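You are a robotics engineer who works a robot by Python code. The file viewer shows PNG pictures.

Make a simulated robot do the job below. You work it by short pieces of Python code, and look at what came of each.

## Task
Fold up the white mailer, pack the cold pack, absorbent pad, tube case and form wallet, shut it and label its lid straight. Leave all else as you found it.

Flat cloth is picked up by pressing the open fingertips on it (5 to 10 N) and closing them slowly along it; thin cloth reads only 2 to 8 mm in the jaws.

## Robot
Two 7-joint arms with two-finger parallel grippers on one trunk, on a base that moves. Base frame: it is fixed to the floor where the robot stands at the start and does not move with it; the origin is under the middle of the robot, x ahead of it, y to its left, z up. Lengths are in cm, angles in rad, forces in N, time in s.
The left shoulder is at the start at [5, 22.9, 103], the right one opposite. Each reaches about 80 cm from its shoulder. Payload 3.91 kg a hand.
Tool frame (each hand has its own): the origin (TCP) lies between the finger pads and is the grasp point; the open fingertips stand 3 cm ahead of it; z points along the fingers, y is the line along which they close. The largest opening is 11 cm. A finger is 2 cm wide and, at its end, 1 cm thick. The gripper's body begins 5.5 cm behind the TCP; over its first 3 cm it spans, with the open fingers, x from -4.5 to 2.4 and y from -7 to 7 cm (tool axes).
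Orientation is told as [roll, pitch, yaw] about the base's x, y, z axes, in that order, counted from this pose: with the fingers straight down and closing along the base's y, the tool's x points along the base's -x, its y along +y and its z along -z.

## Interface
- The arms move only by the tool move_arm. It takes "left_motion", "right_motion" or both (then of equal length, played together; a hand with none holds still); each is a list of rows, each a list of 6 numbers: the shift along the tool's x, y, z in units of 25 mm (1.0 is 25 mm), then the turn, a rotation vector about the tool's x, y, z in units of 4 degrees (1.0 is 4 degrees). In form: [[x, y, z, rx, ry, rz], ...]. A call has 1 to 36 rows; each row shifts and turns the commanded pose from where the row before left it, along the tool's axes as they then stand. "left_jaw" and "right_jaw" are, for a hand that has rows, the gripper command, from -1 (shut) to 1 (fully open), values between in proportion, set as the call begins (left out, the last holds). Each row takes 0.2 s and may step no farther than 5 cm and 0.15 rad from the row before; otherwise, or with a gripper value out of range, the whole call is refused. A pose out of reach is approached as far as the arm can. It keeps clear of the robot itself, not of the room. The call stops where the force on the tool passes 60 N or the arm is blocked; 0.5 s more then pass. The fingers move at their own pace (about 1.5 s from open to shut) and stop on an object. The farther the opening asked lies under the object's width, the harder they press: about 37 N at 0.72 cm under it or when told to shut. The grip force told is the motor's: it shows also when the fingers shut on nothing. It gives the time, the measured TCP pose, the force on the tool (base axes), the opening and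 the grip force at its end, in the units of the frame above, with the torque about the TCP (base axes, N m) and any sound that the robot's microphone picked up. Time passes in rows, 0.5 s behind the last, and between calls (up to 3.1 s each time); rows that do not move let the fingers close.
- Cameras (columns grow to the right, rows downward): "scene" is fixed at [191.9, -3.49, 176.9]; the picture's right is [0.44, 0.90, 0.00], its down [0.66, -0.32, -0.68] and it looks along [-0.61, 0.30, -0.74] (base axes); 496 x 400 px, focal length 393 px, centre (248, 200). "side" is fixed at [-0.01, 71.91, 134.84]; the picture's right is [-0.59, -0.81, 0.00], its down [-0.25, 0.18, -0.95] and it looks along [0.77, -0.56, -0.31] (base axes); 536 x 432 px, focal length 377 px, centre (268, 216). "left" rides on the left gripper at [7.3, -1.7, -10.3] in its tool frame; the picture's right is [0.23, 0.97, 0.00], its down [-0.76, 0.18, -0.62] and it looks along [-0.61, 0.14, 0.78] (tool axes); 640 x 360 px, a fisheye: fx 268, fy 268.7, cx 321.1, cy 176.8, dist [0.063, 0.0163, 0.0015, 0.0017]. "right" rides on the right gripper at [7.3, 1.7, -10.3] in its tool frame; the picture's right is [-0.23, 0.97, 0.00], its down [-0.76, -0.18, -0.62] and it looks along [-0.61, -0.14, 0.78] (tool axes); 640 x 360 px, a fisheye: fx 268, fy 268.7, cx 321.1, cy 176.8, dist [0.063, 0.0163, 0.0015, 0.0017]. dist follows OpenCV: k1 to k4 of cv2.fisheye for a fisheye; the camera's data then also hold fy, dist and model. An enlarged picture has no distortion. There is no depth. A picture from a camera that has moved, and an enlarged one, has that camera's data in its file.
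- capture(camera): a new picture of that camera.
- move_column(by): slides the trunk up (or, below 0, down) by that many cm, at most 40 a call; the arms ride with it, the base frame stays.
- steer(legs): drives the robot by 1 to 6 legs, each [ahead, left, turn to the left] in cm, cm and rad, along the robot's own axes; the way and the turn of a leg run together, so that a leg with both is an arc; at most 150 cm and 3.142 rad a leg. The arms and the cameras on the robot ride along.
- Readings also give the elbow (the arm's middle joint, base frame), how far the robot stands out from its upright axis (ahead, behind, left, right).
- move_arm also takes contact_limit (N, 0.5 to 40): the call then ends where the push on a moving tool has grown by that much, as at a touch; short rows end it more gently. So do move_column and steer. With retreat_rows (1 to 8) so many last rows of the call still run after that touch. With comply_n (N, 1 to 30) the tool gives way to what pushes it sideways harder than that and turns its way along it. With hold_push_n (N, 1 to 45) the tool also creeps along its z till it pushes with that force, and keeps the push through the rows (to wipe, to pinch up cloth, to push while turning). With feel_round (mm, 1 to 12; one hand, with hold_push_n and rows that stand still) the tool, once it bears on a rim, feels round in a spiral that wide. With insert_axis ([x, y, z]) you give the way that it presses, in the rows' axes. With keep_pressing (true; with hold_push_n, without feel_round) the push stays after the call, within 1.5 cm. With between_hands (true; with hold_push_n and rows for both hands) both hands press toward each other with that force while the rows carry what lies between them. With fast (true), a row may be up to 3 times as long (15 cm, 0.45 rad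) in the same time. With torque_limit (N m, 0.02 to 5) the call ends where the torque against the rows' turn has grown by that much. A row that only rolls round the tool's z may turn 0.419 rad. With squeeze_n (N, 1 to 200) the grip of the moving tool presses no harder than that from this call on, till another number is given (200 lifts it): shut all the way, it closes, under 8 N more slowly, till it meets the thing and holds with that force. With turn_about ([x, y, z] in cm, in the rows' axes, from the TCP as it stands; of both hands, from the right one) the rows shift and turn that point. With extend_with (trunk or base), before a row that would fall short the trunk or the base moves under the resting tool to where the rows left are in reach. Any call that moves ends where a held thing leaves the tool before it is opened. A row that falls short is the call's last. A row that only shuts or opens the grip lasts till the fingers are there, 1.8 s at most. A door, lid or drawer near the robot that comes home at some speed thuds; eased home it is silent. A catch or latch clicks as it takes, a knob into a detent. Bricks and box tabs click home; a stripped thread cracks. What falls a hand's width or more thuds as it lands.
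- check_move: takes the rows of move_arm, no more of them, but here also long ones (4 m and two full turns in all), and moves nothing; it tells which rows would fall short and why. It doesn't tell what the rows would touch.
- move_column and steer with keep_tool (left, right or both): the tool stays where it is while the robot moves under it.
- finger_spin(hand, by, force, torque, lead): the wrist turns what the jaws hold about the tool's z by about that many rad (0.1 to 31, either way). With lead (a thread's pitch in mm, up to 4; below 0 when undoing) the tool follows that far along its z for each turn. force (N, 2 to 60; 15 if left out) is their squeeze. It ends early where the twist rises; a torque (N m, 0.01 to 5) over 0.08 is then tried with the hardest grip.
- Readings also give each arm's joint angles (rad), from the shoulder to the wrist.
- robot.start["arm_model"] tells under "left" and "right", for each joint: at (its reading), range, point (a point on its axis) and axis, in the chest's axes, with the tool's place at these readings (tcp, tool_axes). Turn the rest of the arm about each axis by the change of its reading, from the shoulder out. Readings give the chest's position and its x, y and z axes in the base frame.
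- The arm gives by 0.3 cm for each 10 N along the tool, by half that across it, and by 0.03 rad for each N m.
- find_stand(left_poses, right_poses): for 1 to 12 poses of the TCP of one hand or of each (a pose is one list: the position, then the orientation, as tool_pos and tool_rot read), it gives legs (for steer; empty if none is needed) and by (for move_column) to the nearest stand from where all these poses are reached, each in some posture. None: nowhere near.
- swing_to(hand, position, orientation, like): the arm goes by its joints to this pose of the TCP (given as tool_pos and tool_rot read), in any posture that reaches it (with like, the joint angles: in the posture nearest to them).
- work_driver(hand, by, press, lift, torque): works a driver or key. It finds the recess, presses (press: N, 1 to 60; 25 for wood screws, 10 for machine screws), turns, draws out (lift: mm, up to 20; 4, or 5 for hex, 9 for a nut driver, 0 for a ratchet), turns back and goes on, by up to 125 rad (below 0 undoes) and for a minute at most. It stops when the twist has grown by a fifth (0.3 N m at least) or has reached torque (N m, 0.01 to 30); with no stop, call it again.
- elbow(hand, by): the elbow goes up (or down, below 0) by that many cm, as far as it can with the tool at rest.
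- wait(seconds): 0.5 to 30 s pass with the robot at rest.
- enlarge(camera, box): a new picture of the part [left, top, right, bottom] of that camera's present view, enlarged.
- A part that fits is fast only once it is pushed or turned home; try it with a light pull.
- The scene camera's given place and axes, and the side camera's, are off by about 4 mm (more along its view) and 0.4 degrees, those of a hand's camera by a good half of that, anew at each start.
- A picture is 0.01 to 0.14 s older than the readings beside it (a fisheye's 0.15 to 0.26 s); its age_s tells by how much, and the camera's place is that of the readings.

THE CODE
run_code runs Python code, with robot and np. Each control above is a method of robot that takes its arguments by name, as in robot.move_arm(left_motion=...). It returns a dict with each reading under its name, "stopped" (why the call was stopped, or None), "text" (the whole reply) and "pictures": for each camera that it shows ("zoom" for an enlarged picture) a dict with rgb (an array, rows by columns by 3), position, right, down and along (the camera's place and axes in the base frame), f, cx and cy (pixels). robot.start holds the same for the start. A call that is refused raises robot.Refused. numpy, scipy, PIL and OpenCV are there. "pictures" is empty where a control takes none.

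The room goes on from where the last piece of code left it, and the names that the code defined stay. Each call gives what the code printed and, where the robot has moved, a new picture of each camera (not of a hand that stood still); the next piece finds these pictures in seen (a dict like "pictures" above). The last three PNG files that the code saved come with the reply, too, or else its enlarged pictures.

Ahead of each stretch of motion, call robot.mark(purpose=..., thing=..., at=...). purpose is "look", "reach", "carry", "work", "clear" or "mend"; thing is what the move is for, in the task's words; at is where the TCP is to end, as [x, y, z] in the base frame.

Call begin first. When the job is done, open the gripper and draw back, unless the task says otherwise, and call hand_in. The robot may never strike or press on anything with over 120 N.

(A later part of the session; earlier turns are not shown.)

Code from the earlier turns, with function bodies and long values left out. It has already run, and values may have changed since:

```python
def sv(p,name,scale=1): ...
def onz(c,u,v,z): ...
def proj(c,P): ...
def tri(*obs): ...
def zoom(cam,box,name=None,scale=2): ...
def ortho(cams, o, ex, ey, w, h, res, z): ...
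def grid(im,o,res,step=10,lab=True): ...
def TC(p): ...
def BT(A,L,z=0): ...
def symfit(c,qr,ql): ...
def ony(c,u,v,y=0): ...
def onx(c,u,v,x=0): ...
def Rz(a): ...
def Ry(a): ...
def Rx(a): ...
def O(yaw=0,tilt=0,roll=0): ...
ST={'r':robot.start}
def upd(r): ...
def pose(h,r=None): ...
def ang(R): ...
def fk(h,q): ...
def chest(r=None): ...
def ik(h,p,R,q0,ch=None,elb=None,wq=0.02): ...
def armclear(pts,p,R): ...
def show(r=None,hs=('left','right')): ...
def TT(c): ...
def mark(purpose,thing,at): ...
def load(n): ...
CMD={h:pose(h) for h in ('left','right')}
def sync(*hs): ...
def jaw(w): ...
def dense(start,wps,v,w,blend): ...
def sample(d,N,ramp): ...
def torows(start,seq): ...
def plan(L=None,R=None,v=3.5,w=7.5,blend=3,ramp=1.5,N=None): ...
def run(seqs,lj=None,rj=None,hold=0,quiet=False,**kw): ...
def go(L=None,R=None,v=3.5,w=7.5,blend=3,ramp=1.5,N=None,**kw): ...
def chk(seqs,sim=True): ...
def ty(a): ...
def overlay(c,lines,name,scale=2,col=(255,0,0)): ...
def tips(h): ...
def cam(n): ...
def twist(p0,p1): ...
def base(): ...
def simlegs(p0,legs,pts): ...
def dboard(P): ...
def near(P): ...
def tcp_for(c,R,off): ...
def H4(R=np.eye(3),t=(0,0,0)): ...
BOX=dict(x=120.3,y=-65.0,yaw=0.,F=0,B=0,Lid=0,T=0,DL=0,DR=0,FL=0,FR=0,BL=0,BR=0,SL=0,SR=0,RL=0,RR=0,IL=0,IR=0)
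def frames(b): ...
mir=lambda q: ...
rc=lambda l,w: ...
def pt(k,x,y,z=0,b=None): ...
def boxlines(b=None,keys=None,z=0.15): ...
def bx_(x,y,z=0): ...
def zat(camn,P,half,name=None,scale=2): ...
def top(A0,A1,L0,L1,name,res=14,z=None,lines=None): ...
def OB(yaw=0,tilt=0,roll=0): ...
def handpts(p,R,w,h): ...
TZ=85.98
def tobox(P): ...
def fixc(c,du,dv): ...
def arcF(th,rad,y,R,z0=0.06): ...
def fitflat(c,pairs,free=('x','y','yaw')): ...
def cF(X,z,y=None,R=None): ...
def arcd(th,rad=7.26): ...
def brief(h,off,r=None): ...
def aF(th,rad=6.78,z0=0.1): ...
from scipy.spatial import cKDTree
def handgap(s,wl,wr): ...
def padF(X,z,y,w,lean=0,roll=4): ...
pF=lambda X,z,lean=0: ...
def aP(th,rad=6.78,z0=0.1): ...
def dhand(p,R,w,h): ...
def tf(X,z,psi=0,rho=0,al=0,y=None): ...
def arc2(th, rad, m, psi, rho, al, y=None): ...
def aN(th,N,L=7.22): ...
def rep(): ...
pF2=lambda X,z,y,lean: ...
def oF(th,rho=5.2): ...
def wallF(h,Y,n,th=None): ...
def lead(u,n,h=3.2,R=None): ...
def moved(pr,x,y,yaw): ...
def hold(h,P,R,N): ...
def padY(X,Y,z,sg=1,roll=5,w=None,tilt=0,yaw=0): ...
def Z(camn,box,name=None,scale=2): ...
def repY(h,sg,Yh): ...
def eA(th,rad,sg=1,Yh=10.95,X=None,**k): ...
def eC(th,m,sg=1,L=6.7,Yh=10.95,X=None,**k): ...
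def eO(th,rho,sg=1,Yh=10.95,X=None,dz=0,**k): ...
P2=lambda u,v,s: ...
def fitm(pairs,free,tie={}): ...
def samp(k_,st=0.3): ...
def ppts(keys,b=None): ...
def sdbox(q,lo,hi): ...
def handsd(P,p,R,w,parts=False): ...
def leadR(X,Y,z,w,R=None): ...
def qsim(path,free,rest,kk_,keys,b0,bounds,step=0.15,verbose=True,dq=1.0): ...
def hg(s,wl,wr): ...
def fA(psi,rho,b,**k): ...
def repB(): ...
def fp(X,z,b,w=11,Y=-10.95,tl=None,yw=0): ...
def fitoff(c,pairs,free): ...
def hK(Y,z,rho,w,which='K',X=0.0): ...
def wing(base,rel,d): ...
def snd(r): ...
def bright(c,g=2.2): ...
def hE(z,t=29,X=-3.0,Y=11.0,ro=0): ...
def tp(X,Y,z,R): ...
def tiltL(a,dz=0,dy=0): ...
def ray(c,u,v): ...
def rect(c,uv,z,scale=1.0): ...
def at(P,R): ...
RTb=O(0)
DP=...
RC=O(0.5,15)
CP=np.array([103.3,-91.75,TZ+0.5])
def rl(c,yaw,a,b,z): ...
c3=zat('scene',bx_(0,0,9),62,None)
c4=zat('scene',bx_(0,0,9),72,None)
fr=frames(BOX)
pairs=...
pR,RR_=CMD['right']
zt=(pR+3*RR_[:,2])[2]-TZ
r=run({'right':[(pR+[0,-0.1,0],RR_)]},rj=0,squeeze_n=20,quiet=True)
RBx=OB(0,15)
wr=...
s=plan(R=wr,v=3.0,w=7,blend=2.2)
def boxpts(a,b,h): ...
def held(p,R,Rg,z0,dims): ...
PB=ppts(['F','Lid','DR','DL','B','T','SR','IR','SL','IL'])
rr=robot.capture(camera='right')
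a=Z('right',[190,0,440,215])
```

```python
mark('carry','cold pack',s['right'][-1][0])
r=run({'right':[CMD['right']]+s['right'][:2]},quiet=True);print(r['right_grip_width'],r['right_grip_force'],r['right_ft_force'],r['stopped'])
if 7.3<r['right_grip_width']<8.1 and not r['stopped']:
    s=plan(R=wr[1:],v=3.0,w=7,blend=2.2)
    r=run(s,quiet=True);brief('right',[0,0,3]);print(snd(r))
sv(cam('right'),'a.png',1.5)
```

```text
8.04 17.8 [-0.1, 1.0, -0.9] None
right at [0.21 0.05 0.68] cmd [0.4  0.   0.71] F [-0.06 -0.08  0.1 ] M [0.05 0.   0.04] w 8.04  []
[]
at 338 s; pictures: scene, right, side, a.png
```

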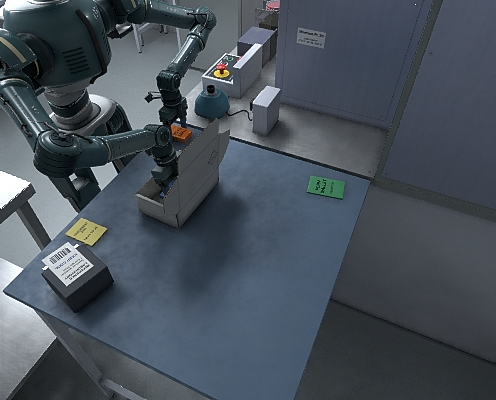

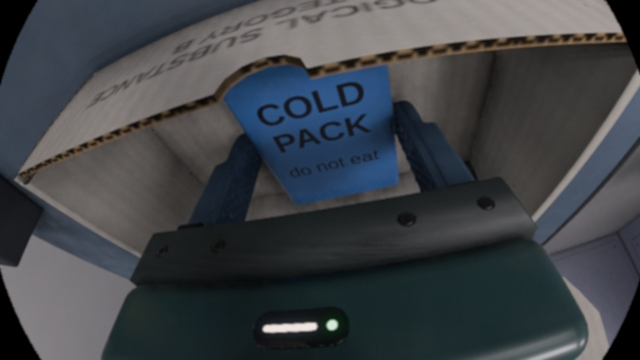

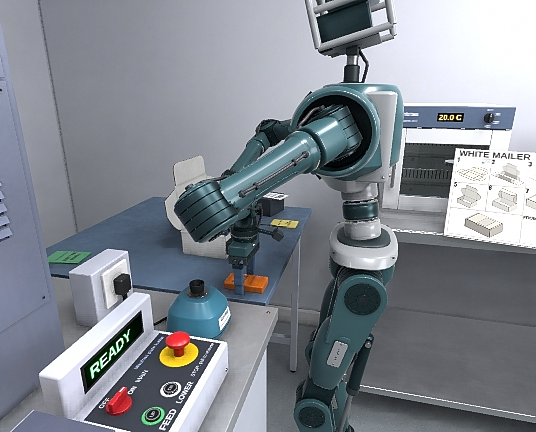

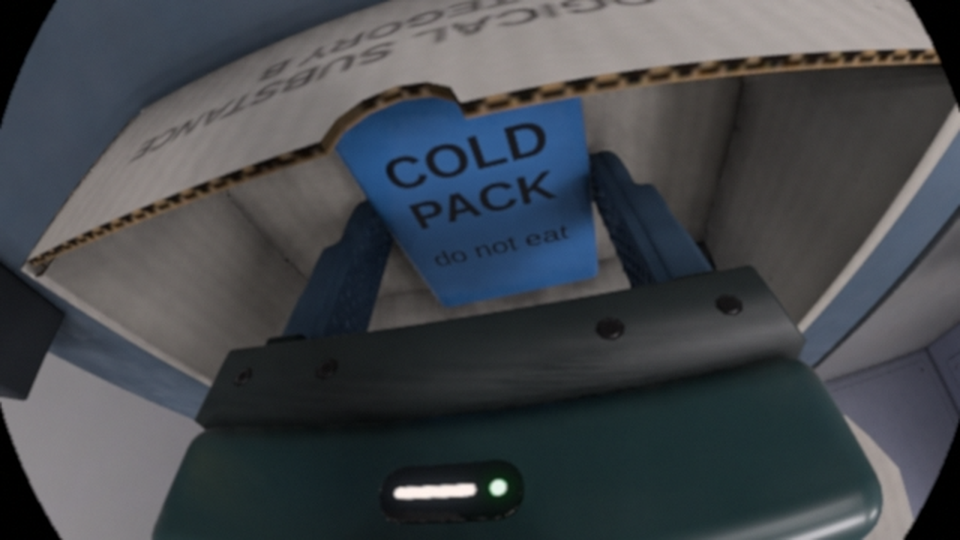

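```python
sync('right');pR,RR_=CMD['right']
mark('clear','cold pack',pR+[0,0,8])
r=run({'right':[(pR,RR_)]},rj=9.1,quiet=True);print(r['right_grip_width'])
PP=np.array([74.28,-79.34,TZ+0.15]);RPd=O(0)
wr=[(pR+[0,0,2.0],RR_,1.5),tp(-0.3,-0.5,10.0,OB(0,12)),at(PP+[3,3.5,10.2],RPd),at(PP+[0,0,4.0],RPd),at(PP+[0,0,1.2],RPd),at(PP,RPd)+(0.8,)]
s=plan(R=wr,v=3.2,w=7,blend=2.5);chk(s)
print([round(float(cKDTree(np.r_[PB,DP]).query(dhand(p,R,9.1,'right'))[0].min()),1) for p,R in s['right']],hg(s,8,9.1).min())
mark('reach','absorbent pad',s['right'][-1][0])
r=run(s,quiet=True);show(hs=('right',))
overlay(cam('right'),[rl(PP,0,10,7,TZ+0.7)]+tips('right'),'a.png',1.5)
c3=zat('scene',bx_(0,0,4),45,'b.png')
```

```text
9.15
18 rows: every row is in reach
  right q [ 1.38  1.46 -2.14  2.25 -2.12  1.02 -2.16] err 0.00 elb [ 58.88 -99.17 124.66] minclr [93.5 94.2 94.5 95.5]
[3.3, 4.2, 4.5, 4.7, 3.7, 2.4, 2.6, 2.7, 2.9, 3.1, 4.2, 5.2, 2.7, 1.6, 1.8, 1.8, 1.3, 1.1] 16.2
t 342.8 stopped: None chest [ 47.87 -45.99 126.37] hd 1.4
  right tcp [ 74.11 -79.34  89.3 ] tip [ 74.12 -79.35  86.3 ] ytr [ 0.03  0.11 -0.23] F [1.27 0.13 0.  ] M [ 0.02  0.01 -0.01] w 9.15 0.0
     q [ 1.35  1.47 -2.09  2.27 -2.13  1.04 -2.16] elb [ 58.62 -99.32 124.34] clr [93.5 94.2 94.5 95.5]
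at 343 s; pictures: scene, right, side, a.png, b.png
```

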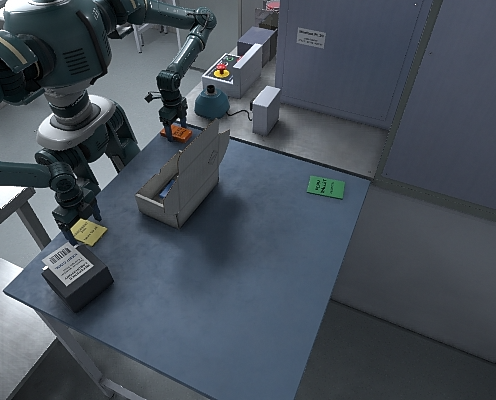

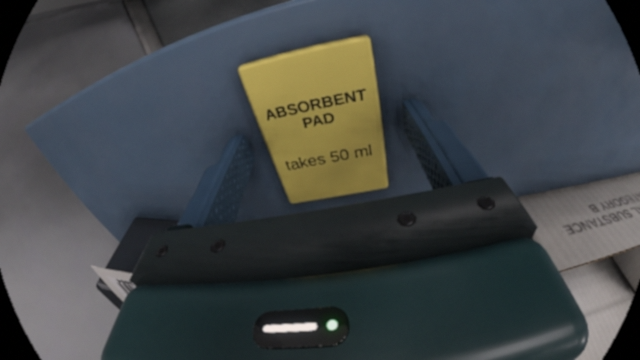

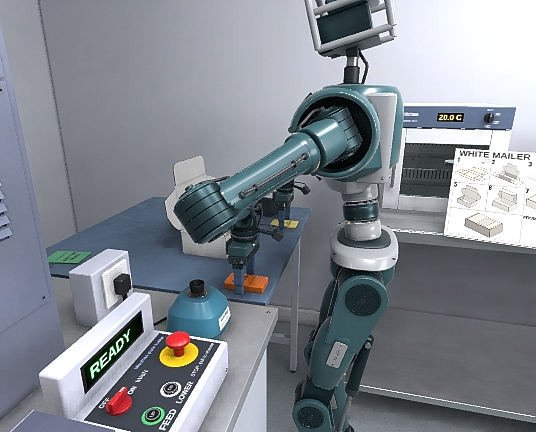

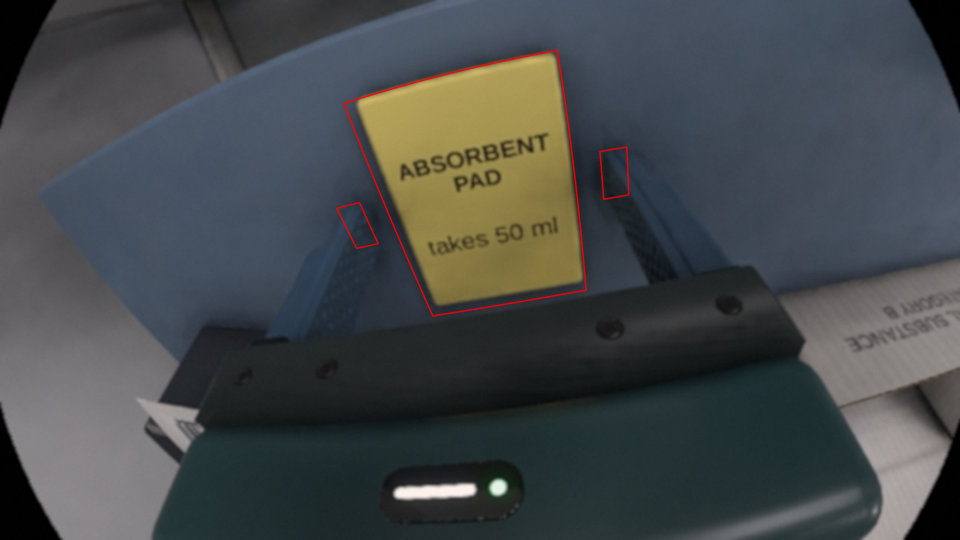

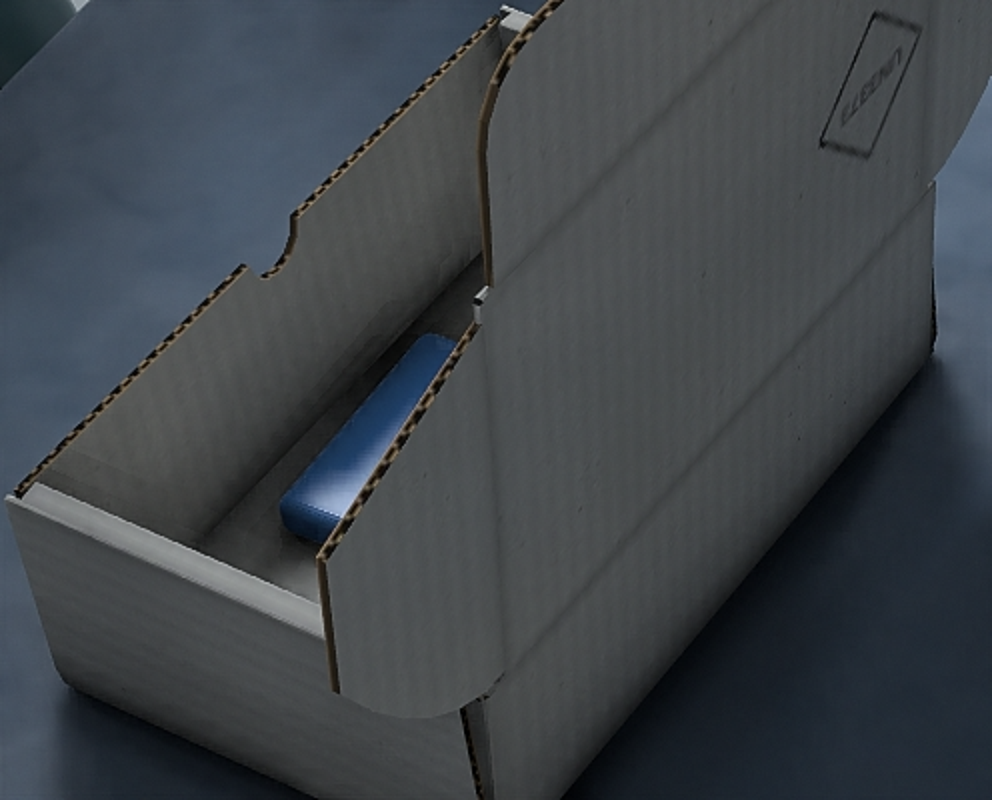

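```python
sync();pL,RL_=CMD['left'];pR,RR_=CMD['right']
mark('reach','absorbent pad and tube case',pR+[0.15,0,-0.2])
r=run({'left':[(pL+[-0.3,-0.3,0],RL_)],'right':[(pR+[0.15,0,-0.2],RR_)]},lj=0,rj=0,squeeze_n=14,hold=2,quiet=True)
print([r[h+'_grip_'+k] for h in ('left','right') for k in ('width','force')],pose('right')[0],pose('left')[0])
zt=pose('right')[0][2]-3-TZ;ztL=pose('left')[0][2]-3-TZ;RB0=OB(0,0)
if 6.5<r['right_grip_width']<7.3:
    wr=[at(PP+[0,0,3],RPd),at(PP+[0.5,1,9.8],RPd),tp(-0.8,-2,9.8,RB0),tp(0.4,0,8.5,RB0),tp(0.45,0,3.5,RB0),tp(0.45,0,1.8+zt,RB0)+(0.8,)]
    s=plan(R=wr,v=3.0,w=7,blend=2.2)
    print([round(float(cKDTree(np.r_[PB,DP]).query(np.r_[dhand(p,R,7,'right'),held(p,R,O(0,0),zt,(10,7,0.7))])[0].min()),1) for p,R in s['right']],hg(s,6,7).min())
    mark('carry','absorbent pad',s['right'][-1][0])
    r=run(s,quiet=True);brief('right',[0,0,3])
sv(cam('right'),'a.png',1.5)
```

```text
[6.54, 0.1, 7.67, 0.0] [ 74.41 -79.46  89.16] [ 73.23 -29.3   89.39]
at 344 s; pictures: scene, right, left, side, a.png
```

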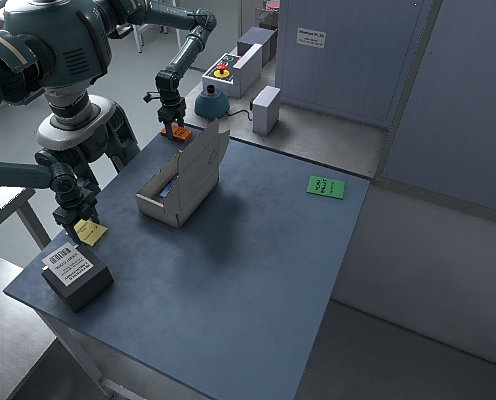

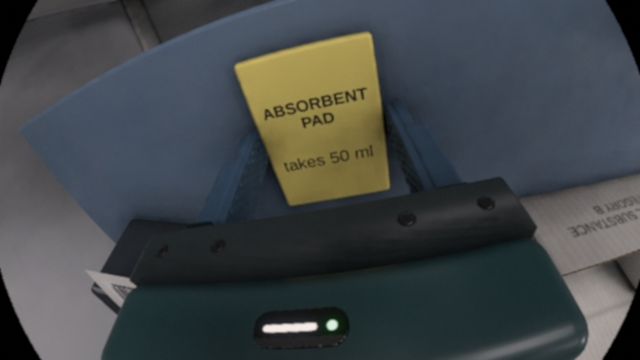

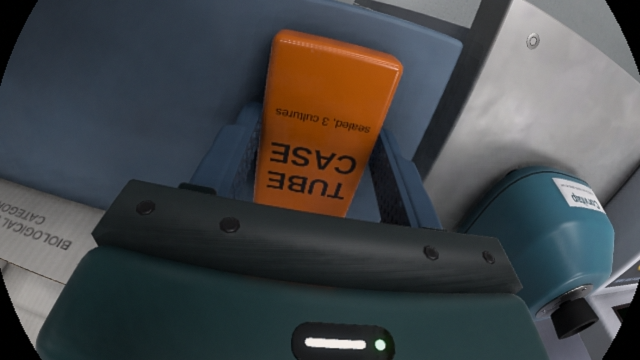

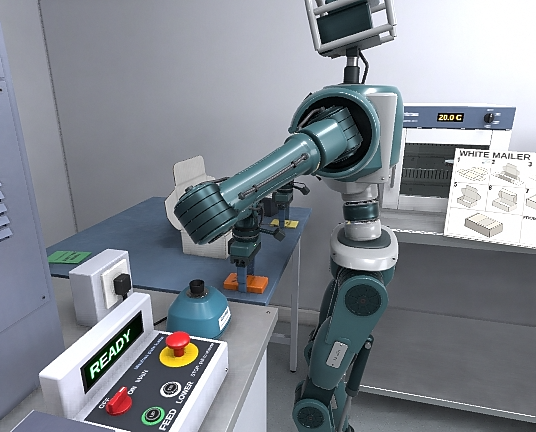

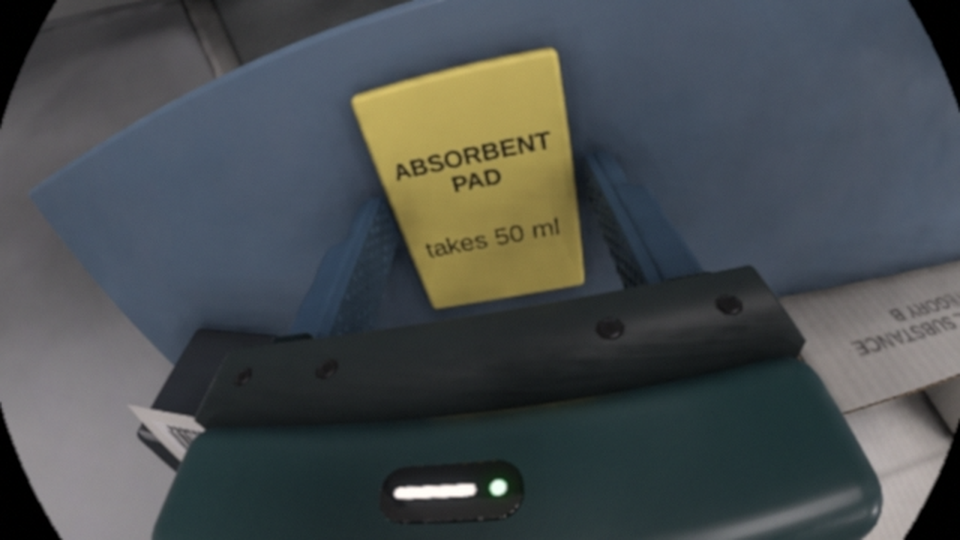

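```python
r=upd(robot.wait(seconds=0.8))
print([r[h+'_grip_'+k] for h in ('left','right') for k in ('width','force')])
if 6.5<r['right_grip_width']<7.3 and r['right_grip_force']>6:
    wr=[at(PP+[0,0,3],RPd),at(PP+[0.5,1,9.8],RPd),tp(-0.8,-2,9.8,RB0),tp(0.4,0,8.5,RB0),tp(0.45,0,3.5,RB0),tp(0.45,0,1.8+zt,RB0)+(0.8,)]
    s=plan(R=wr,v=3.0,w=7,blend=2.2)
    print([round(float(cKDTree(np.r_[PB,DP]).query(np.r_[dhand(p,R,7,'right'),held(p,R,O(0,0),zt,(10,7,0.7))])[0].min()),1) for p,R in s['right']],hg(s,6,7).min())
    mark('carry','absorbent pad',s['right'][-1][0])
    r=run(s,quiet=True);brief('right',[0,0,3])
sv(cam('right'),'a.png',1.5)
```

```text
[5.92, 10.8, 6.95, 11.2]
[1.9, 2.1, 2.6, 3.3, 5.3, 4.9, 3.0, 2.2, 2.2, 2.2, 2.2, 2.4, 2.5, 2.7, 2.3, 2.0, 2.0, 1.9, 1.9] 17.4
right at [ 0.66 -0.19  1.73] cmd [ 0.45 -0.    1.98] F [-0.76 -1.05  1.6 ] M [-0.08 -0.09 -0.03] w 6.95  []
at 350 s; pictures: scene, right, side, a.png
```

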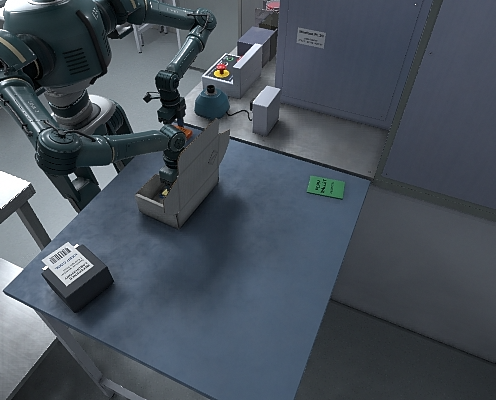

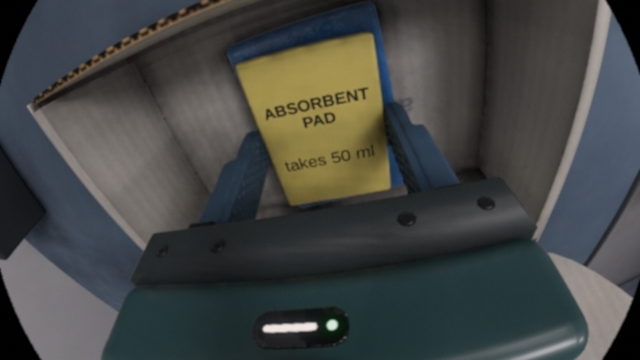

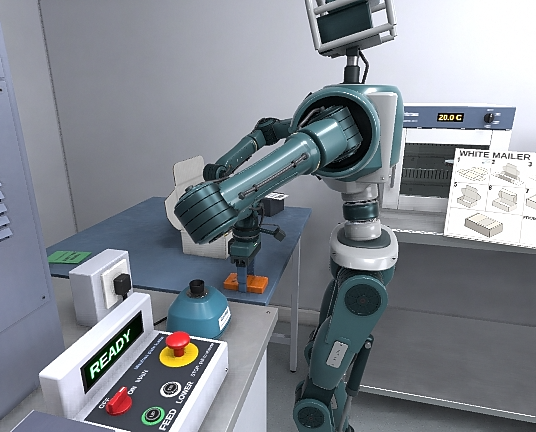

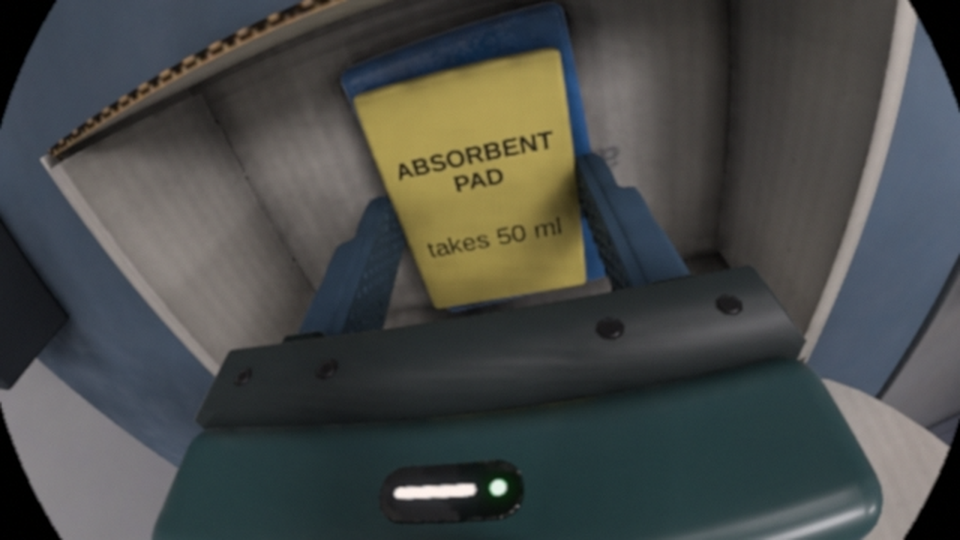

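```python
def lidf(al,B=None):
    "al: lid angle from vertical (forward +); returns hinge, e_u, e_n in the box frame"
    B=BOX['B'] if B is None else B;b=np.radians(B);a=np.radians(al)
    return np.array([7.15+7.3*np.cos(b),0,0.15+7.3*np.sin(b)]),np.array([-np.sin(a),0,np.cos(a)]),np.array([np.cos(a),0,np.sin(a)])
def flap(sg,al,ph,B=None,d=5.2,u=8.5,lam=30,back=0,side=0):
    H,eu,en=lidf(al,B);f=np.radians(ph);l=np.radians(lam);Y=np.array([0,sg,0.])
    ed=Y*np.cos(f)-en*np.sin(f);eo=Y*np.sin(f)+en*np.cos(f)
    z=-(np.cos(l)*eu+np.sin(l)*ed);x=np.sin(l)*eu-np.cos(l)*ed;R=Rz(BOX['yaw'])@np.c_[x,np.cross(z,x),z]
    return tp(*(H+10.2*Y+u*eu+d*ed-back*z+side*eo),R)
def chest_at(A,L,hd,z=126.5): return np.array([A,L,z]),Rz(hd)
for bs in ((47.8,-46,1.3),(43,-43,1.3),(42,-45,0)):
  print('base',bs)
  for h,sg in (('left',1),('right',-1)):
    q=np.array(ST['r'][h+'_joint angles']);ch=chest_at(*bs)
    p0=flap(sg,-6,0,back=4)
    for p,R in plan(**{h[0].upper():[p0]})[h]: q,e,pts=ik(h,p,R,q,ch)
    for al,ph,B in ((-6,0,84),(-6,23,84),(-6,46,84),(-6,69,84),(-6,92,84),(10,92,90),(25,92,90),(37,92,90),(48,92,90)):
        p,R=flap(sg,al,ph,B);q,e,pts=ik(h,p,R,q,ch)
        if ph in(0,46) or al in(-6,25,48) and ph==92: print(' ',h,al,ph,'e %.2f'%e,q,'wr',pts[5].round(0),'elb',pts[3].round(0),'d %.1f'%np.linalg.norm(pts[5]-pts[1]))
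print(ST['r']['text'][-900:])
```

```text
base (47.8, -46, 1.3)
  left -6 0 e 0.00 [ 1.31  0.44 -1.31  1.24 -1.37  1.38 -0.9 ] wr [104. -29. 121.] elb [ 80. -11. 120.] d 52.0
  left -6 46 e 0.00 [ 1.27  0.58 -1.34  1.8  -1.89  1.24  0.36] wr [ 92. -34. 122.] elb [ 78.  -7. 119.] d 41.1
  left -6 92 e 0.00 [ 1.28  0.27 -1.39  1.8  -2.24  1.67  1.38] wr [ 87. -45. 122.] elb [ 81. -16. 118.] d 41.0
  left 25 92 e 0.00 [ 1.37  0.23 -1.95  2.13 -2.86  1.71  2.  ] wr [ 73. -44. 112.] elb [ 82. -17. 120.] d 33.1
  left 48 92 e 0.20 [ 1.51 -0.26 -2.57  1.96 -2.86  1.92  2.71] wr [ 68. -44. 100.] elb [ 82. -31. 123.] d 37.3
  right -6 0 e 0.00 [ 1.47  0.98 -1.61  1.39 -1.08  1.3  -1.15] wr [101. -82. 121.] elb [ 73. -93. 125.] d 49.4
  right -6 46 e 0.00 [ 1.52  1.19 -1.66  1.97 -1.61  1.    0.1 ] wr [ 89. -76. 122.] elb [ 67. -97. 126.] d 37.1
  right -6 92 e 0.00 [ 1.51  0.93 -1.65  2.15 -2.08  1.4   1.38] wr [ 85. -64. 122.] elb [ 74. -92. 125.] d 32.7
  right 25 92 e 1.22 [ 1.86  0.53 -2.57  2.45 -2.86  1.51  2.44] wr [ 72. -62. 112.] elb [ 80. -83. 133.] d 24.4
  right 48 92 e 5.79 [ 1.54  0.21 -2.57  2.25 -2.86  2.01  2.71] wr [ 69. -57. 104.] elb [ 84. -74. 124.] d 30.0
base (43, -43, 1.3)
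  left -6 0 e 0.00 [ 1.34  0.21 -1.26  0.86 -1.4   1.44 -1.05] wr [104. -29. 121.] elb [ 77. -15. 120.] d 57.2
  left -6 46 e 0.00 [ 1.29  0.42 -1.32  1.54 -1.87  1.24  0.25] wr [ 92. -34. 122.] elb [ 75.  -9. 119.] d 46.5
  left -6 92 e 0.00 [ 1.31  0.15 -1.38  1.54 -2.24  1.6   1.27] wr [ 87. -45. 122.] elb [ 77. -17. 119.] d 46.6
  left 25 92 e 0.00 [ 1.31  0.19 -1.84  1.93 -2.86  1.6   1.85] wr [ 73. -44. 112.] elb [ 77. -15. 118.] d 38.1
  left 48 92 e 0.00 [ 1.54 -0.27 -2.53  1.79 -2.86  1.76  2.63] wr [ 68. -44. 100.] elb [ 77. -29. 124.] d 41.3
  right -6 0 e 0.00 [ 1.47  0.84 -1.59  1.05 -1.05  1.42 -1.33] wr [101. -82. 121.] elb [ 71. -87. 124.] d 54.8
  right -6 46 e 0.00 [ 1.53  1.13 -1.67  1.74 -1.49  1.01 -0.09] wr [ 89. -76. 122.] elb [ 64. -93. 126.] d 42.4
  right -6 92 e 0.00 [ 1.55  0.94 -1.67  1.97 -2.03  1.3   1.21] wr [ 85. -64. 122.] elb [ 69. -89. 126.] d 37.2
  right 25 92 e 1.60 [ 1.92  0.7  -2.57  2.33 -2.86  1.28  2.26] wr [ 73. -62. 113.] elb [ 72. -84. 133.] d 27.9
  right 48 92 e 6.90 [ 1.59  0.3  -2.57  2.16 -2.86  1.89  2.65] wr [ 69. -55. 103.] elb [ 79. -73. 125.] d 32.4
base (42, -45, 0)
  left -6 0 e 0.00 [ 1.36  0.27 -1.29  0.84 -1.36  1.44 -1.09] wr [104. -29. 121.] elb [ 77. -16. 121.] d 57.3
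  left -6 46 e 0.00 [ 1.31  0.49 -1.35  1.55 -1.82  1.21  0.22] wr [ 92. -34. 122.] elb [ 74.  -9. 120.] d 46.4
  left -6 92 e 0.00 [ 1.34  0.23 -1.41  1.57 -2.2   1.56  1.26] wr [ 87. -45. 122.] elb [ 77. -17. 120.] d 46.0
  left 25 92 e 0.00 [ 1.34  0.28 -1.86  1.97 -2.86  1.57  1.86] wr [ 73. -44. 112.] elb [ 76. -15. 119.] d 37.2
  left 48 92 e 0.25 [ 1.57 -0.22 -2.57  1.83 -2.86  1.75  2.67] wr [ 68. -44. 100.] elb [ 77. -30. 125.] d 40.3
  right -6 0 e 0.00 [ 1.46  0.74 -1.56  0.98 -1.07  1.43 -1.31] wr [101. -82. 121.] elb [ 71. -87. 124.] d 55.7
  right -6 46 e 0.00 [ 1.52  1.03 -1.64  1.69 -1.51  1.01 -0.05] wr [ 89. -76. 122.] elb [ 65. -93. 125.] d 43.4
  right -6 92 e 0.00 [ 1.54  0.84 -1.66  1.9  -2.02  1.32  1.23] wr [ 85. -64. 122.] elb [ 69. -90. 126.] d 38.8
  right 25 92 e 0.78 [ 1.91  0.57 -2.57  2.27 -2.86  1.28  2.34] wr [ 72. -63. 112.] elb [ 73. -84. 134.] d 29.3
  right 48 92 e 5.94 [ 1.61  0.23 -2.57  2.11 -2.86  1.84  2.64] wr [ 68. -57. 103.] elb [ 77. -74. 126.] d 33.6
1, 89.39]
left_tool_rot: [0.008, 0.0, 0.684]
left_ft_force: [0.6, -0.4, 0.2]
left_torque: [-0.03, -0.05, -0.04]
left_grip_width: 5.92
left_grip_force: 11.4
left_joint angles: [1.054, 0.857, -1.789, 2.304, -2.243, 1.384, -1.613]
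left_elbow: [55.21, 44.23, 115.46]
right_tool_pos: [106.25, 15.06, 90.71]
right_tool_rot: [0.001, 0.004, 0.618]
right_ft_force: [0.0, -1.3, 1.6]
right_torque: [-0.01, -0.12, -0.03]
right_grip_width: 6.95
right_grip_force: 11.8
right_joint angles: [1.384, 0.501, -1.864, 1.662, -1.778, 1.208, -1.833]
right_elbow: [114.36, -11.85, 120.85]
right joints allow a turn about the tool's z of: [5.411, -1.047]
trunk travel left (down, up): [-48.5, 1.8]
robot x, y, heading: [66.13, -5.53, 0.703]
stands out: [48.4, 29.5, 51.4, 42.8]
chest position: [66.14, -5.49, 126.57]
chest axes: [[0.7601, 0.6498, 0.0002], [-0.6498, 0.7601, -0.0001], [-0.0002, -0.0001, 1.0]]
stops so far: 2
at 350 s; pictures: none, as the robot has not moved
```

```python
def emu(P,R,bs):
    cp,cR=chest();c2,R2=chest_at(*bs);Q=cR@R2.T;return cp+Q@(P-c2),Q@R
def test(h,poses,bs=None):
    s=[emu(p,R,bs) for p,R in poses] if bs else poses
    return robot.check_move(**{h+'_motion':torows(CMD[h],s)})['text']
sync()
def fpath(sg,lam,amax,u=8.5,d=5.2):
    k=dict(lam=lam,u=u,d=d)
    return [tp(-4,sg*12,20,OB(sg*45,0,0)),flap(sg,-6,0,84,back=4,**k)]+[flap(sg,-6,ph,84,**k) for ph in (0,23,46,69,92)]+[flap(sg,al,92,90,**k) for al in np.arange(6,amax+1,6)]
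for bs in ((47.9,-46,1.3,126.5),(43,-43,1.3,126.5),(43,-43,1.3,116),(43,-43,1.3,110),(47.9,-46,1.3,114)):
    for h,sg in (('left',1),('right',-1)):
        print(bs,h,test(h,fpath(sg,30,48),bs)[:210])
```

```text
(47.9, -46, 1.3, 126.5) left every row is in reach
(47.9, -46, 1.3, 126.5) right right hand would fall short: row 11, 12, 13, 14, 15 (row 11: joint 3, 5 at its end (1 is at the shoulder); short by 0.8 cm and 0.052 rad; another posture of the arm reaches the last pose; with extend_with the r
(43, -43, 1.3, 126.5) left left hand would fall short: row 7, 8, 9, 10, 11, 12, 13, 14, 15 (row 7: the arm would meet the other arm; short by 0.9 cm and 0.14 rad; another posture of the arm reaches the last pose; with extend_with the rob
(43, -43, 1.3, 126.5) right right hand would fall short: row 11, 12, 13, 14, 15 (row 11: joint 5 at its end (1 is at the shoulder); short by 0.9 cm and 0.07 rad; another posture of the arm reaches the last pose; with extend_with the robot
(43, -43, 1.3, 116) left left hand would fall short: row 11, 12, 13, 14, 15 (row 11: the arm would meet the other arm; short by 1.2 cm and 0.087 rad; the last pose is in reach with the trunk moved by -10.0 cm; with extend_with the robo
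(43, -43, 1.3, 116) right right hand would fall short: row 13, 14, 15 (row 13: joint 3, 4, 5 at its end (1 is at the shoulder); short by 1.3 cm and 0.105 rad; another posture of the arm reaches the last pose; with extend_with the robot 
(43, -43, 1.3, 110) left every row is in reach
(43, -43, 1.3, 110) right right hand would fall short: row 12, 13, 14, 15 (row 12: joint 4 at its end (1 is at the shoulder); short by 0.6 cm and 0.052 rad; the last pose is in reach with the trunk moved by -25.0 cm; with extend_with th
(47.9, -46, 1.3, 114) left every row is in reach
(47.9, -46, 1.3, 114) right right hand would fall short: row 10, 11, 12, 13, 14, 15 (row 10: joint 4 at its end (1 is at the shoulder); short by 0.8 cm and 0.052 rad; the last pose is in reach with the trunk moved by -35.0 cm; with extend
at 350 s; pictures: scene, side
```

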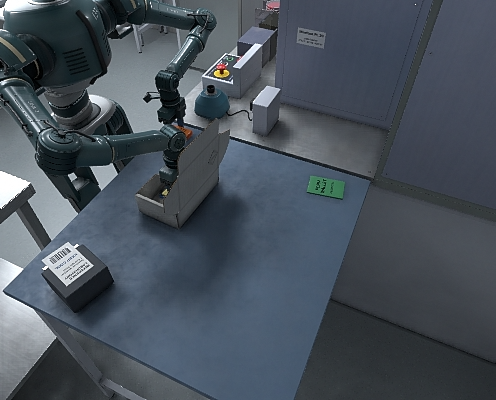

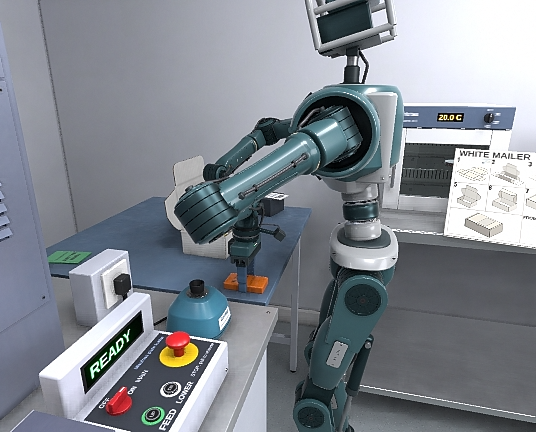

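```python
for bs in ((47.9,-46,1.3,126.5),(45,-45,1.3,126.5),(47.9,-46,-8,126.5),(47.9,-46,-15,126.5)):
    for lam in (0,6,12):
        print(bs,lam,test('right',fpath(-1,lam,48,u=9.3,d=4.8),bs)[:170])
    print(bs,'left',test('left',fpath(1,30,48),bs)[:170])
```

```text
(47.9, -46, 1.3, 126.5) 0 right hand would fall short: row 15 (row 15: joint 3, 5 at its end (1 is at the shoulder); short by 0.7 cm and 0.052 rad; another posture of the arm reaches the last pose
(47.9, -46, 1.3, 126.5) 6 right hand would fall short: row 14, 15 (row 14: joint 5 at its end (1 is at the shoulder); short by 0.6 cm and 0.035 rad; another posture of the arm reaches the last pos
(47.9, -46, 1.3, 126.5) 12 right hand would fall short: row 14, 15 (row 14: joint 3, 4, 5 at its end (1 is at the shoulder); short by 1.6 cm and 0.105 rad; another posture of the arm reaches the la
(47.9, -46, 1.3, 126.5) left every row is in reach
(45, -45, 1.3, 126.5) 0 right hand would fall short: row 15 (row 15: joint 3, 5 at its end (1 is at the shoulder); short by 0.5 cm and 0.035 rad; another posture of the arm reaches the last pose
(45, -45, 1.3, 126.5) 6 right hand would fall short: row 14, 15 (row 14: joint 5 at its end (1 is at the shoulder); short by 0.5 cm and 0.035 rad; another posture of the arm reaches the last pos
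(45, -45, 1.3, 126.5) 12 right hand would fall short: row 14, 15 (row 14: joint 3, 5 at its end (1 is at the shoulder); short by 1.5 cm and 0.105 rad; another posture of the arm reaches the last 
(45, -45, 1.3, 126.5) left every row is in reach
(47.9, -46, -8, 126.5) 0 every row is in reach
(47.9, -46, -8, 126.5) 6 right hand would fall short: row 15 (row 15: joint 3, 5 at its end (1 is at the shoulder); short by 1.3 cm and 0.087 rad; another posture of the arm reaches the last pose
(47.9, -46, -8, 126.5) 12 right hand would fall short: row 14, 15 (row 14: joint 3, 5 at its end (1 is at the shoulder); short by 0.8 cm and 0.052 rad; another posture of the arm reaches the last 
(47.9, -46, -8, 126.5) left left hand would fall short: row 15 (row 15: joint 3, 5, 6 at its end (1 is at the shoulder); short by 0.6 cm and 0.052 rad; another posture of the arm reaches the last po
(47.9, -46, -15, 126.5) 0 every row is in reach
(47.9, -46, -15, 126.5) 6 right hand would fall short: row 15 (row 15: joint 5 at its end (1 is at the shoulder); short by 1.1 cm and 0.087 rad; another posture of the arm reaches the last pose; w
(47.9, -46, -15, 126.5) 12 right hand would fall short: row 14, 15 (row 14: joint 3, 5 at its end (1 is at the shoulder); short by 0.5 cm and 0.035 rad; another posture of the arm reaches the last 
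(47.9, -46, -15, 126.5) left left hand would fall short: row 15 (row 15: joint 3, 6 at its end (1 is at the shoulder); short by 1.5 cm and 0.122 rad; another posture of the arm reaches the last pose;
at 350 s; pictures: scene, side
```

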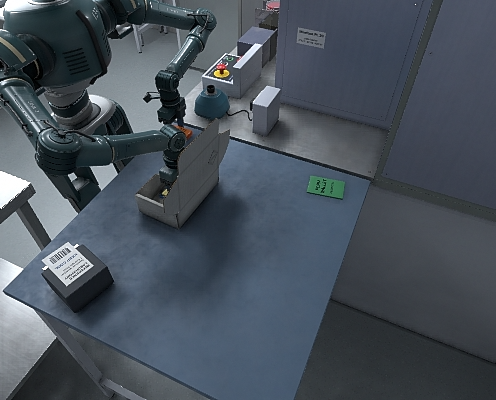

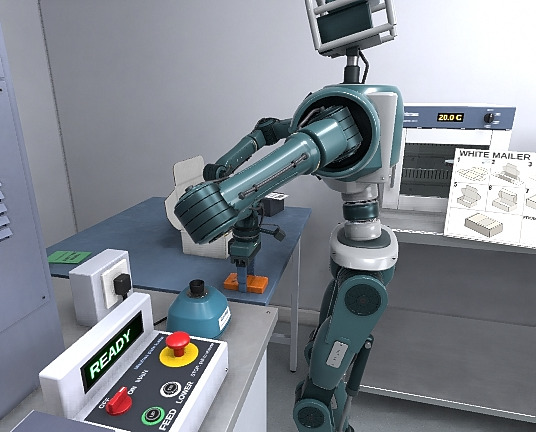

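```python
pR,RR_=CMD['right'];pL,RL_=CMD['left']
RPK=OB(-90,40,0)
wr=[(pR+[0,0,1.2],RR_,0.7),tp(0,-0.5,10.0,RB0),tp(-2,-9,15,OB(-30,12,0)),tp(-3,-15,21.5,RPK)]
TBn=np.array([pL[0],pL[1],TZ+ztL])
wl=[at(TBn+[0,0,2],RTb)+(1.0,),at(TBn+[1,-1,10.2],RTb),tp(-1.0,2.5,10.2,RB0),tp(0.5,-0.1,8.5,RB0),tp(0.55,-0.1,4.2,RB0),tp(0.55,-0.1,2.33+ztL,RB0)+(0.8,)]
sL=plan(L=wl,v=2.8,w=7,blend=2.2)['left'];sR=plan(R=wr,v=3.0,w=7,blend=2.2)['right'];print(len(sL),len(sR))
n=max(len(sL),len(sR));s={'left':[sL[0]]*0+sL+[sL[-1]]*(n-len(sL)),'right':sR+[sR[-1]]*(n-len(sR))}
chk(s);print(hg(s,5.9,8))
print([round(float(cKDTree(PB).query(np.r_[dhand(p,R,5.9,'left'),held(p,R,O(0,0),ztL,(10.5,6,1.9))])[0].min()),1) for p,R in s['left']])
print([round(float(cKDTree(PB).query(dhand(p,R,8,'right'))[0].min()),1) for p,R in s['right']])
```

```text
21 20
21 rows: left hand would fall short: row 16 (row 16: the arm would meet the other arm; short by 2.0 cm and 0.0 rad; the last pose is in reach with the trunk moved by -30.0 cm; with extend_with the robot looks for a place from which the rows are in reach)
right hand would fall short: row 17 (row 17: the arm would meet the other arm; short by 0.4 cm and 0.07 rad; another posture of the arm reaches the last pose; with extend_with the robot looks for a place from which the rows are in reach)
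  left q [ 1.22 -0.11 -1.63  1.15 -1.88  1.42 -1.93] err 0.00 elb [ 81.11 -27.63 115.96] minclr [93.5 94.2 94.5 95.5]
  right q [ 1.79  0.59 -1.89  1.96 -1.59  2.01 -0.17] err 0.00 elb [ 80.13 -83.78 131.69] minclr [93.5 94.2 94.5 95.5]
[17.6 17.6 17.5 17.1 16.9 15.6 13.5 11.7 10.3  8.7  6.   3.8  2.3  0.5  0.1  0.1  0.2  0.1  0.1  0.8  0.9]
[12.4, 12.6, 12.6, 12.2, 11.7, 10.6, 8.0, 5.5, 3.6, 2.6, 2.5, 2.5, 2.4, 2.6, 2.5, 2.5, 2.1, 1.8, 1.7, 1.6, 1.6]
[3.0, 3.1, 3.2, 3.8, 4.4, 5.0, 4.9, 5.5, 6.5, 7.2, 6.9, 6.7, 6.5, 6.4, 6.4, 6.5, 6.7, 7.0, 7.2, 7.1, 7.1]
at 350 s; pictures: scene, side
```

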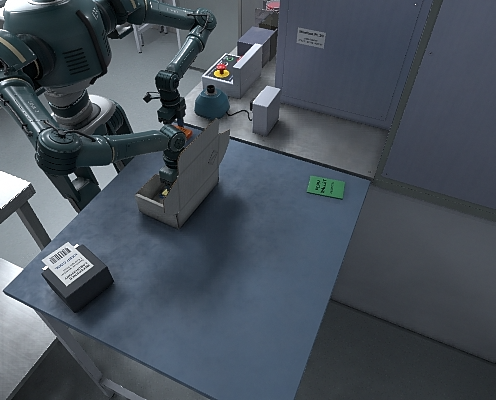

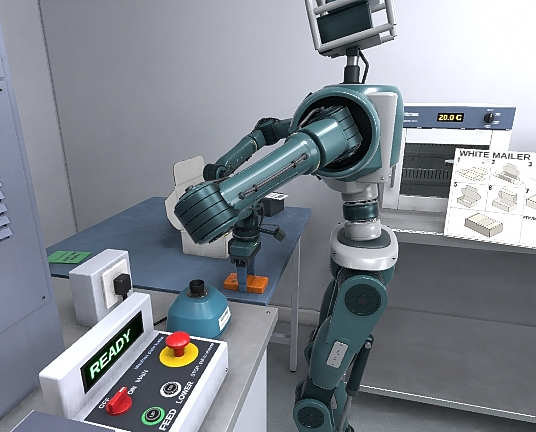

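```python
RPK=OB(-90,-38,0)
wr=[(pR+[0,0,1.2],RR_,0.7),tp(0,-0.5,10.0,RB0),tp(-2,-11,14,OB(-15,-4,8)),tp(-2.5,-16,21,RPK)]
sR=plan(R=wr,v=3.2,w=7.5,blend=2.2)['right'];print(len(sL),len(sR))
n=max(len(sL)+1,len(sR));s={'left':[CMD['left']]*(n-len(sL))+sL,'right':sR+[sR[-1]]*(n-len(sR))}
a={h+'_motion':torows(CMD[h],s[h]) for h in s};t=robot.check_move(**a)['text'];g=hg(s,5.9,8);print(t,g)
cl_=[round(float(cKDTree(PB).query(dhand(p,R,8,'right'))[0].min()),1) for p,R in s['right']];print(cl_)
if 'every row' in t and g.min()>4 and min(cl_)>1.5:
    mark('clear','absorbent pad',pR+[0,0,8])
    r=run({'right':[(pR,RR_)]},rj=8.0,quiet=True)
    mark('carry','tube case',s['left'][-1][0])
    r=run(s);brief('left',[0,0,3])
    sv(cam('left'),'a.png',1.5)
```

```text
21 20
every row is in reach [17.6 17.7 17.7 18.  18.1 19.7 20.8 21.3 21.2 19.7 18.  16.2 14.4 12.7 11.1  9.7  8.5  8.1  9.5 10.2 10.6 10.6]
[3.0, 3.1, 3.2, 3.8, 4.5, 4.0, 4.3, 5.6, 6.7, 6.6, 6.2, 6.2, 6.6, 6.4, 6.3, 6.4, 6.6, 6.6, 6.7, 6.8, 6.8, 6.8]
t 355.1 stopped: None chest [ 47.85 -46.05 126.73] hd 1.4
  left tcp [ 91.49 -55.34  91.78] tip [ 91.48 -55.34  88.78] ytr [-3.4  -0.17  0.11] F [ 0.42  0.04 -0.7 ] M [0.01 0.01 0.02] w 5.92 11.8
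     q [ 1.22 -0.11 -1.63  1.15 -1.88  1.41 -1.93] elb [ 81.07 -27.71 116.04] clr [93.5 94.2 94.5 95.5]
  right tcp [ 87.99 -72.66 109.46] tip [ 88.08 -70.82 107.1 ] ytr [-92.79 -38.1    0.06] F [-0.2  -0.09 -0.7 ] M [-0.    0.04 -0.01] w 8.02 0.0
     q [ 1.51  1.41 -1.59  1.95 -1.02  1.15 -1.1 ] elb [ 61.04 -98.94 126.32] clr [93.5 94.2 94.5 95.5]
left at [ 0.2  -0.23  2.8 ] cmd [ 0.55 -0.1   2.74] F [ 0.42  0.07 -0.7 ] M [0.01 0.01 0.02] w 5.92  []
at 355 s; pictures: scene, right, left, side, a.png
```

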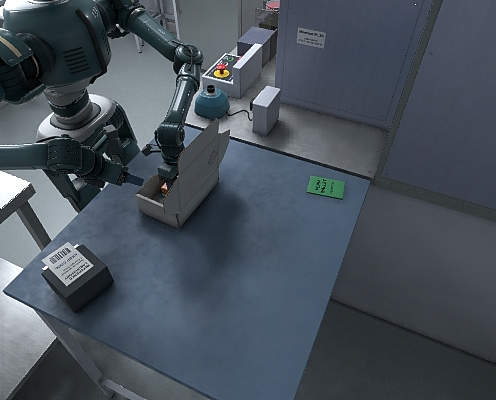

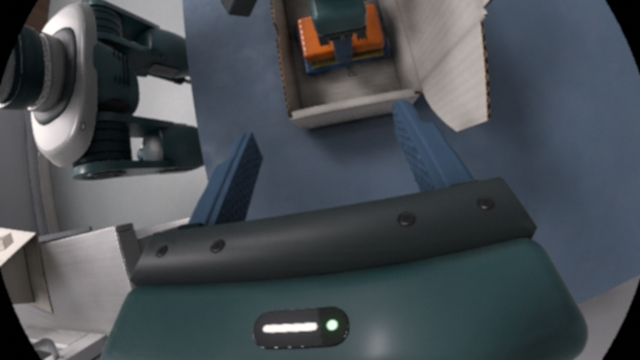

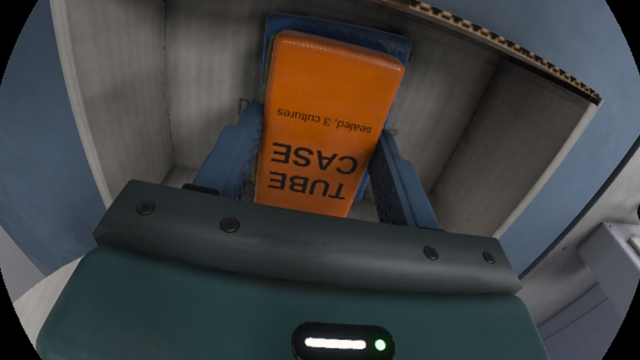

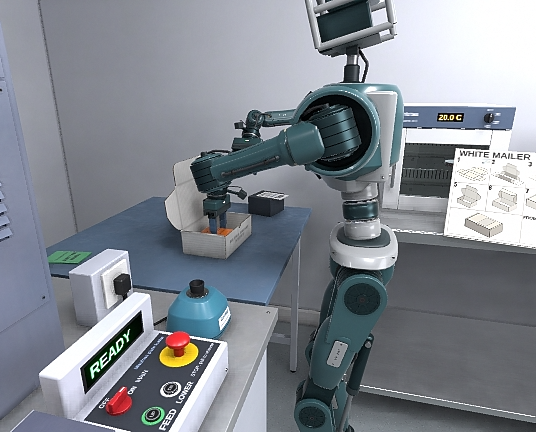

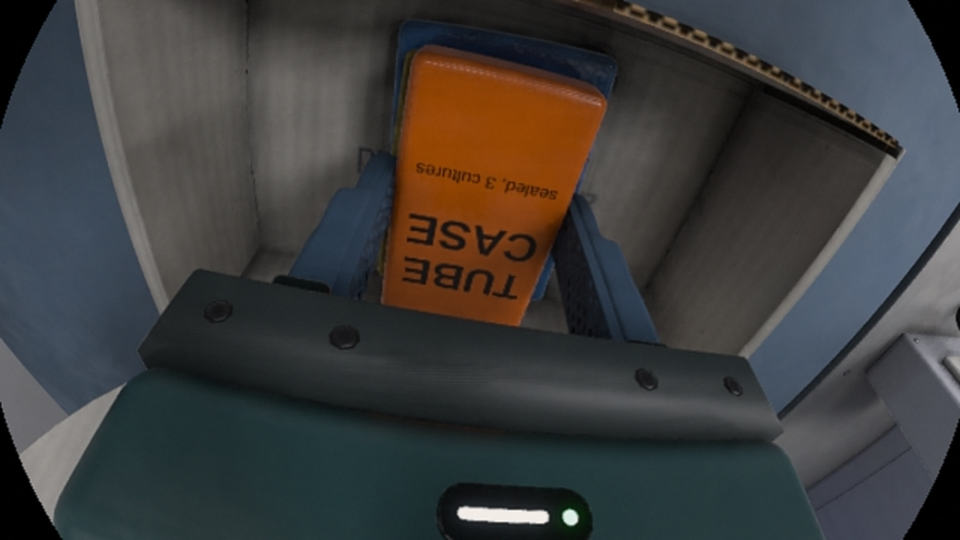

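```python
cW=zat('scene',[131.9,-32.2,86.5],32,'a.png')
a=Z('right',[270,0,420,100]);sv(bright(a,1.3),'b.png',0.8)
```

```text
at 355 s; pictures: a.png, b.png
```

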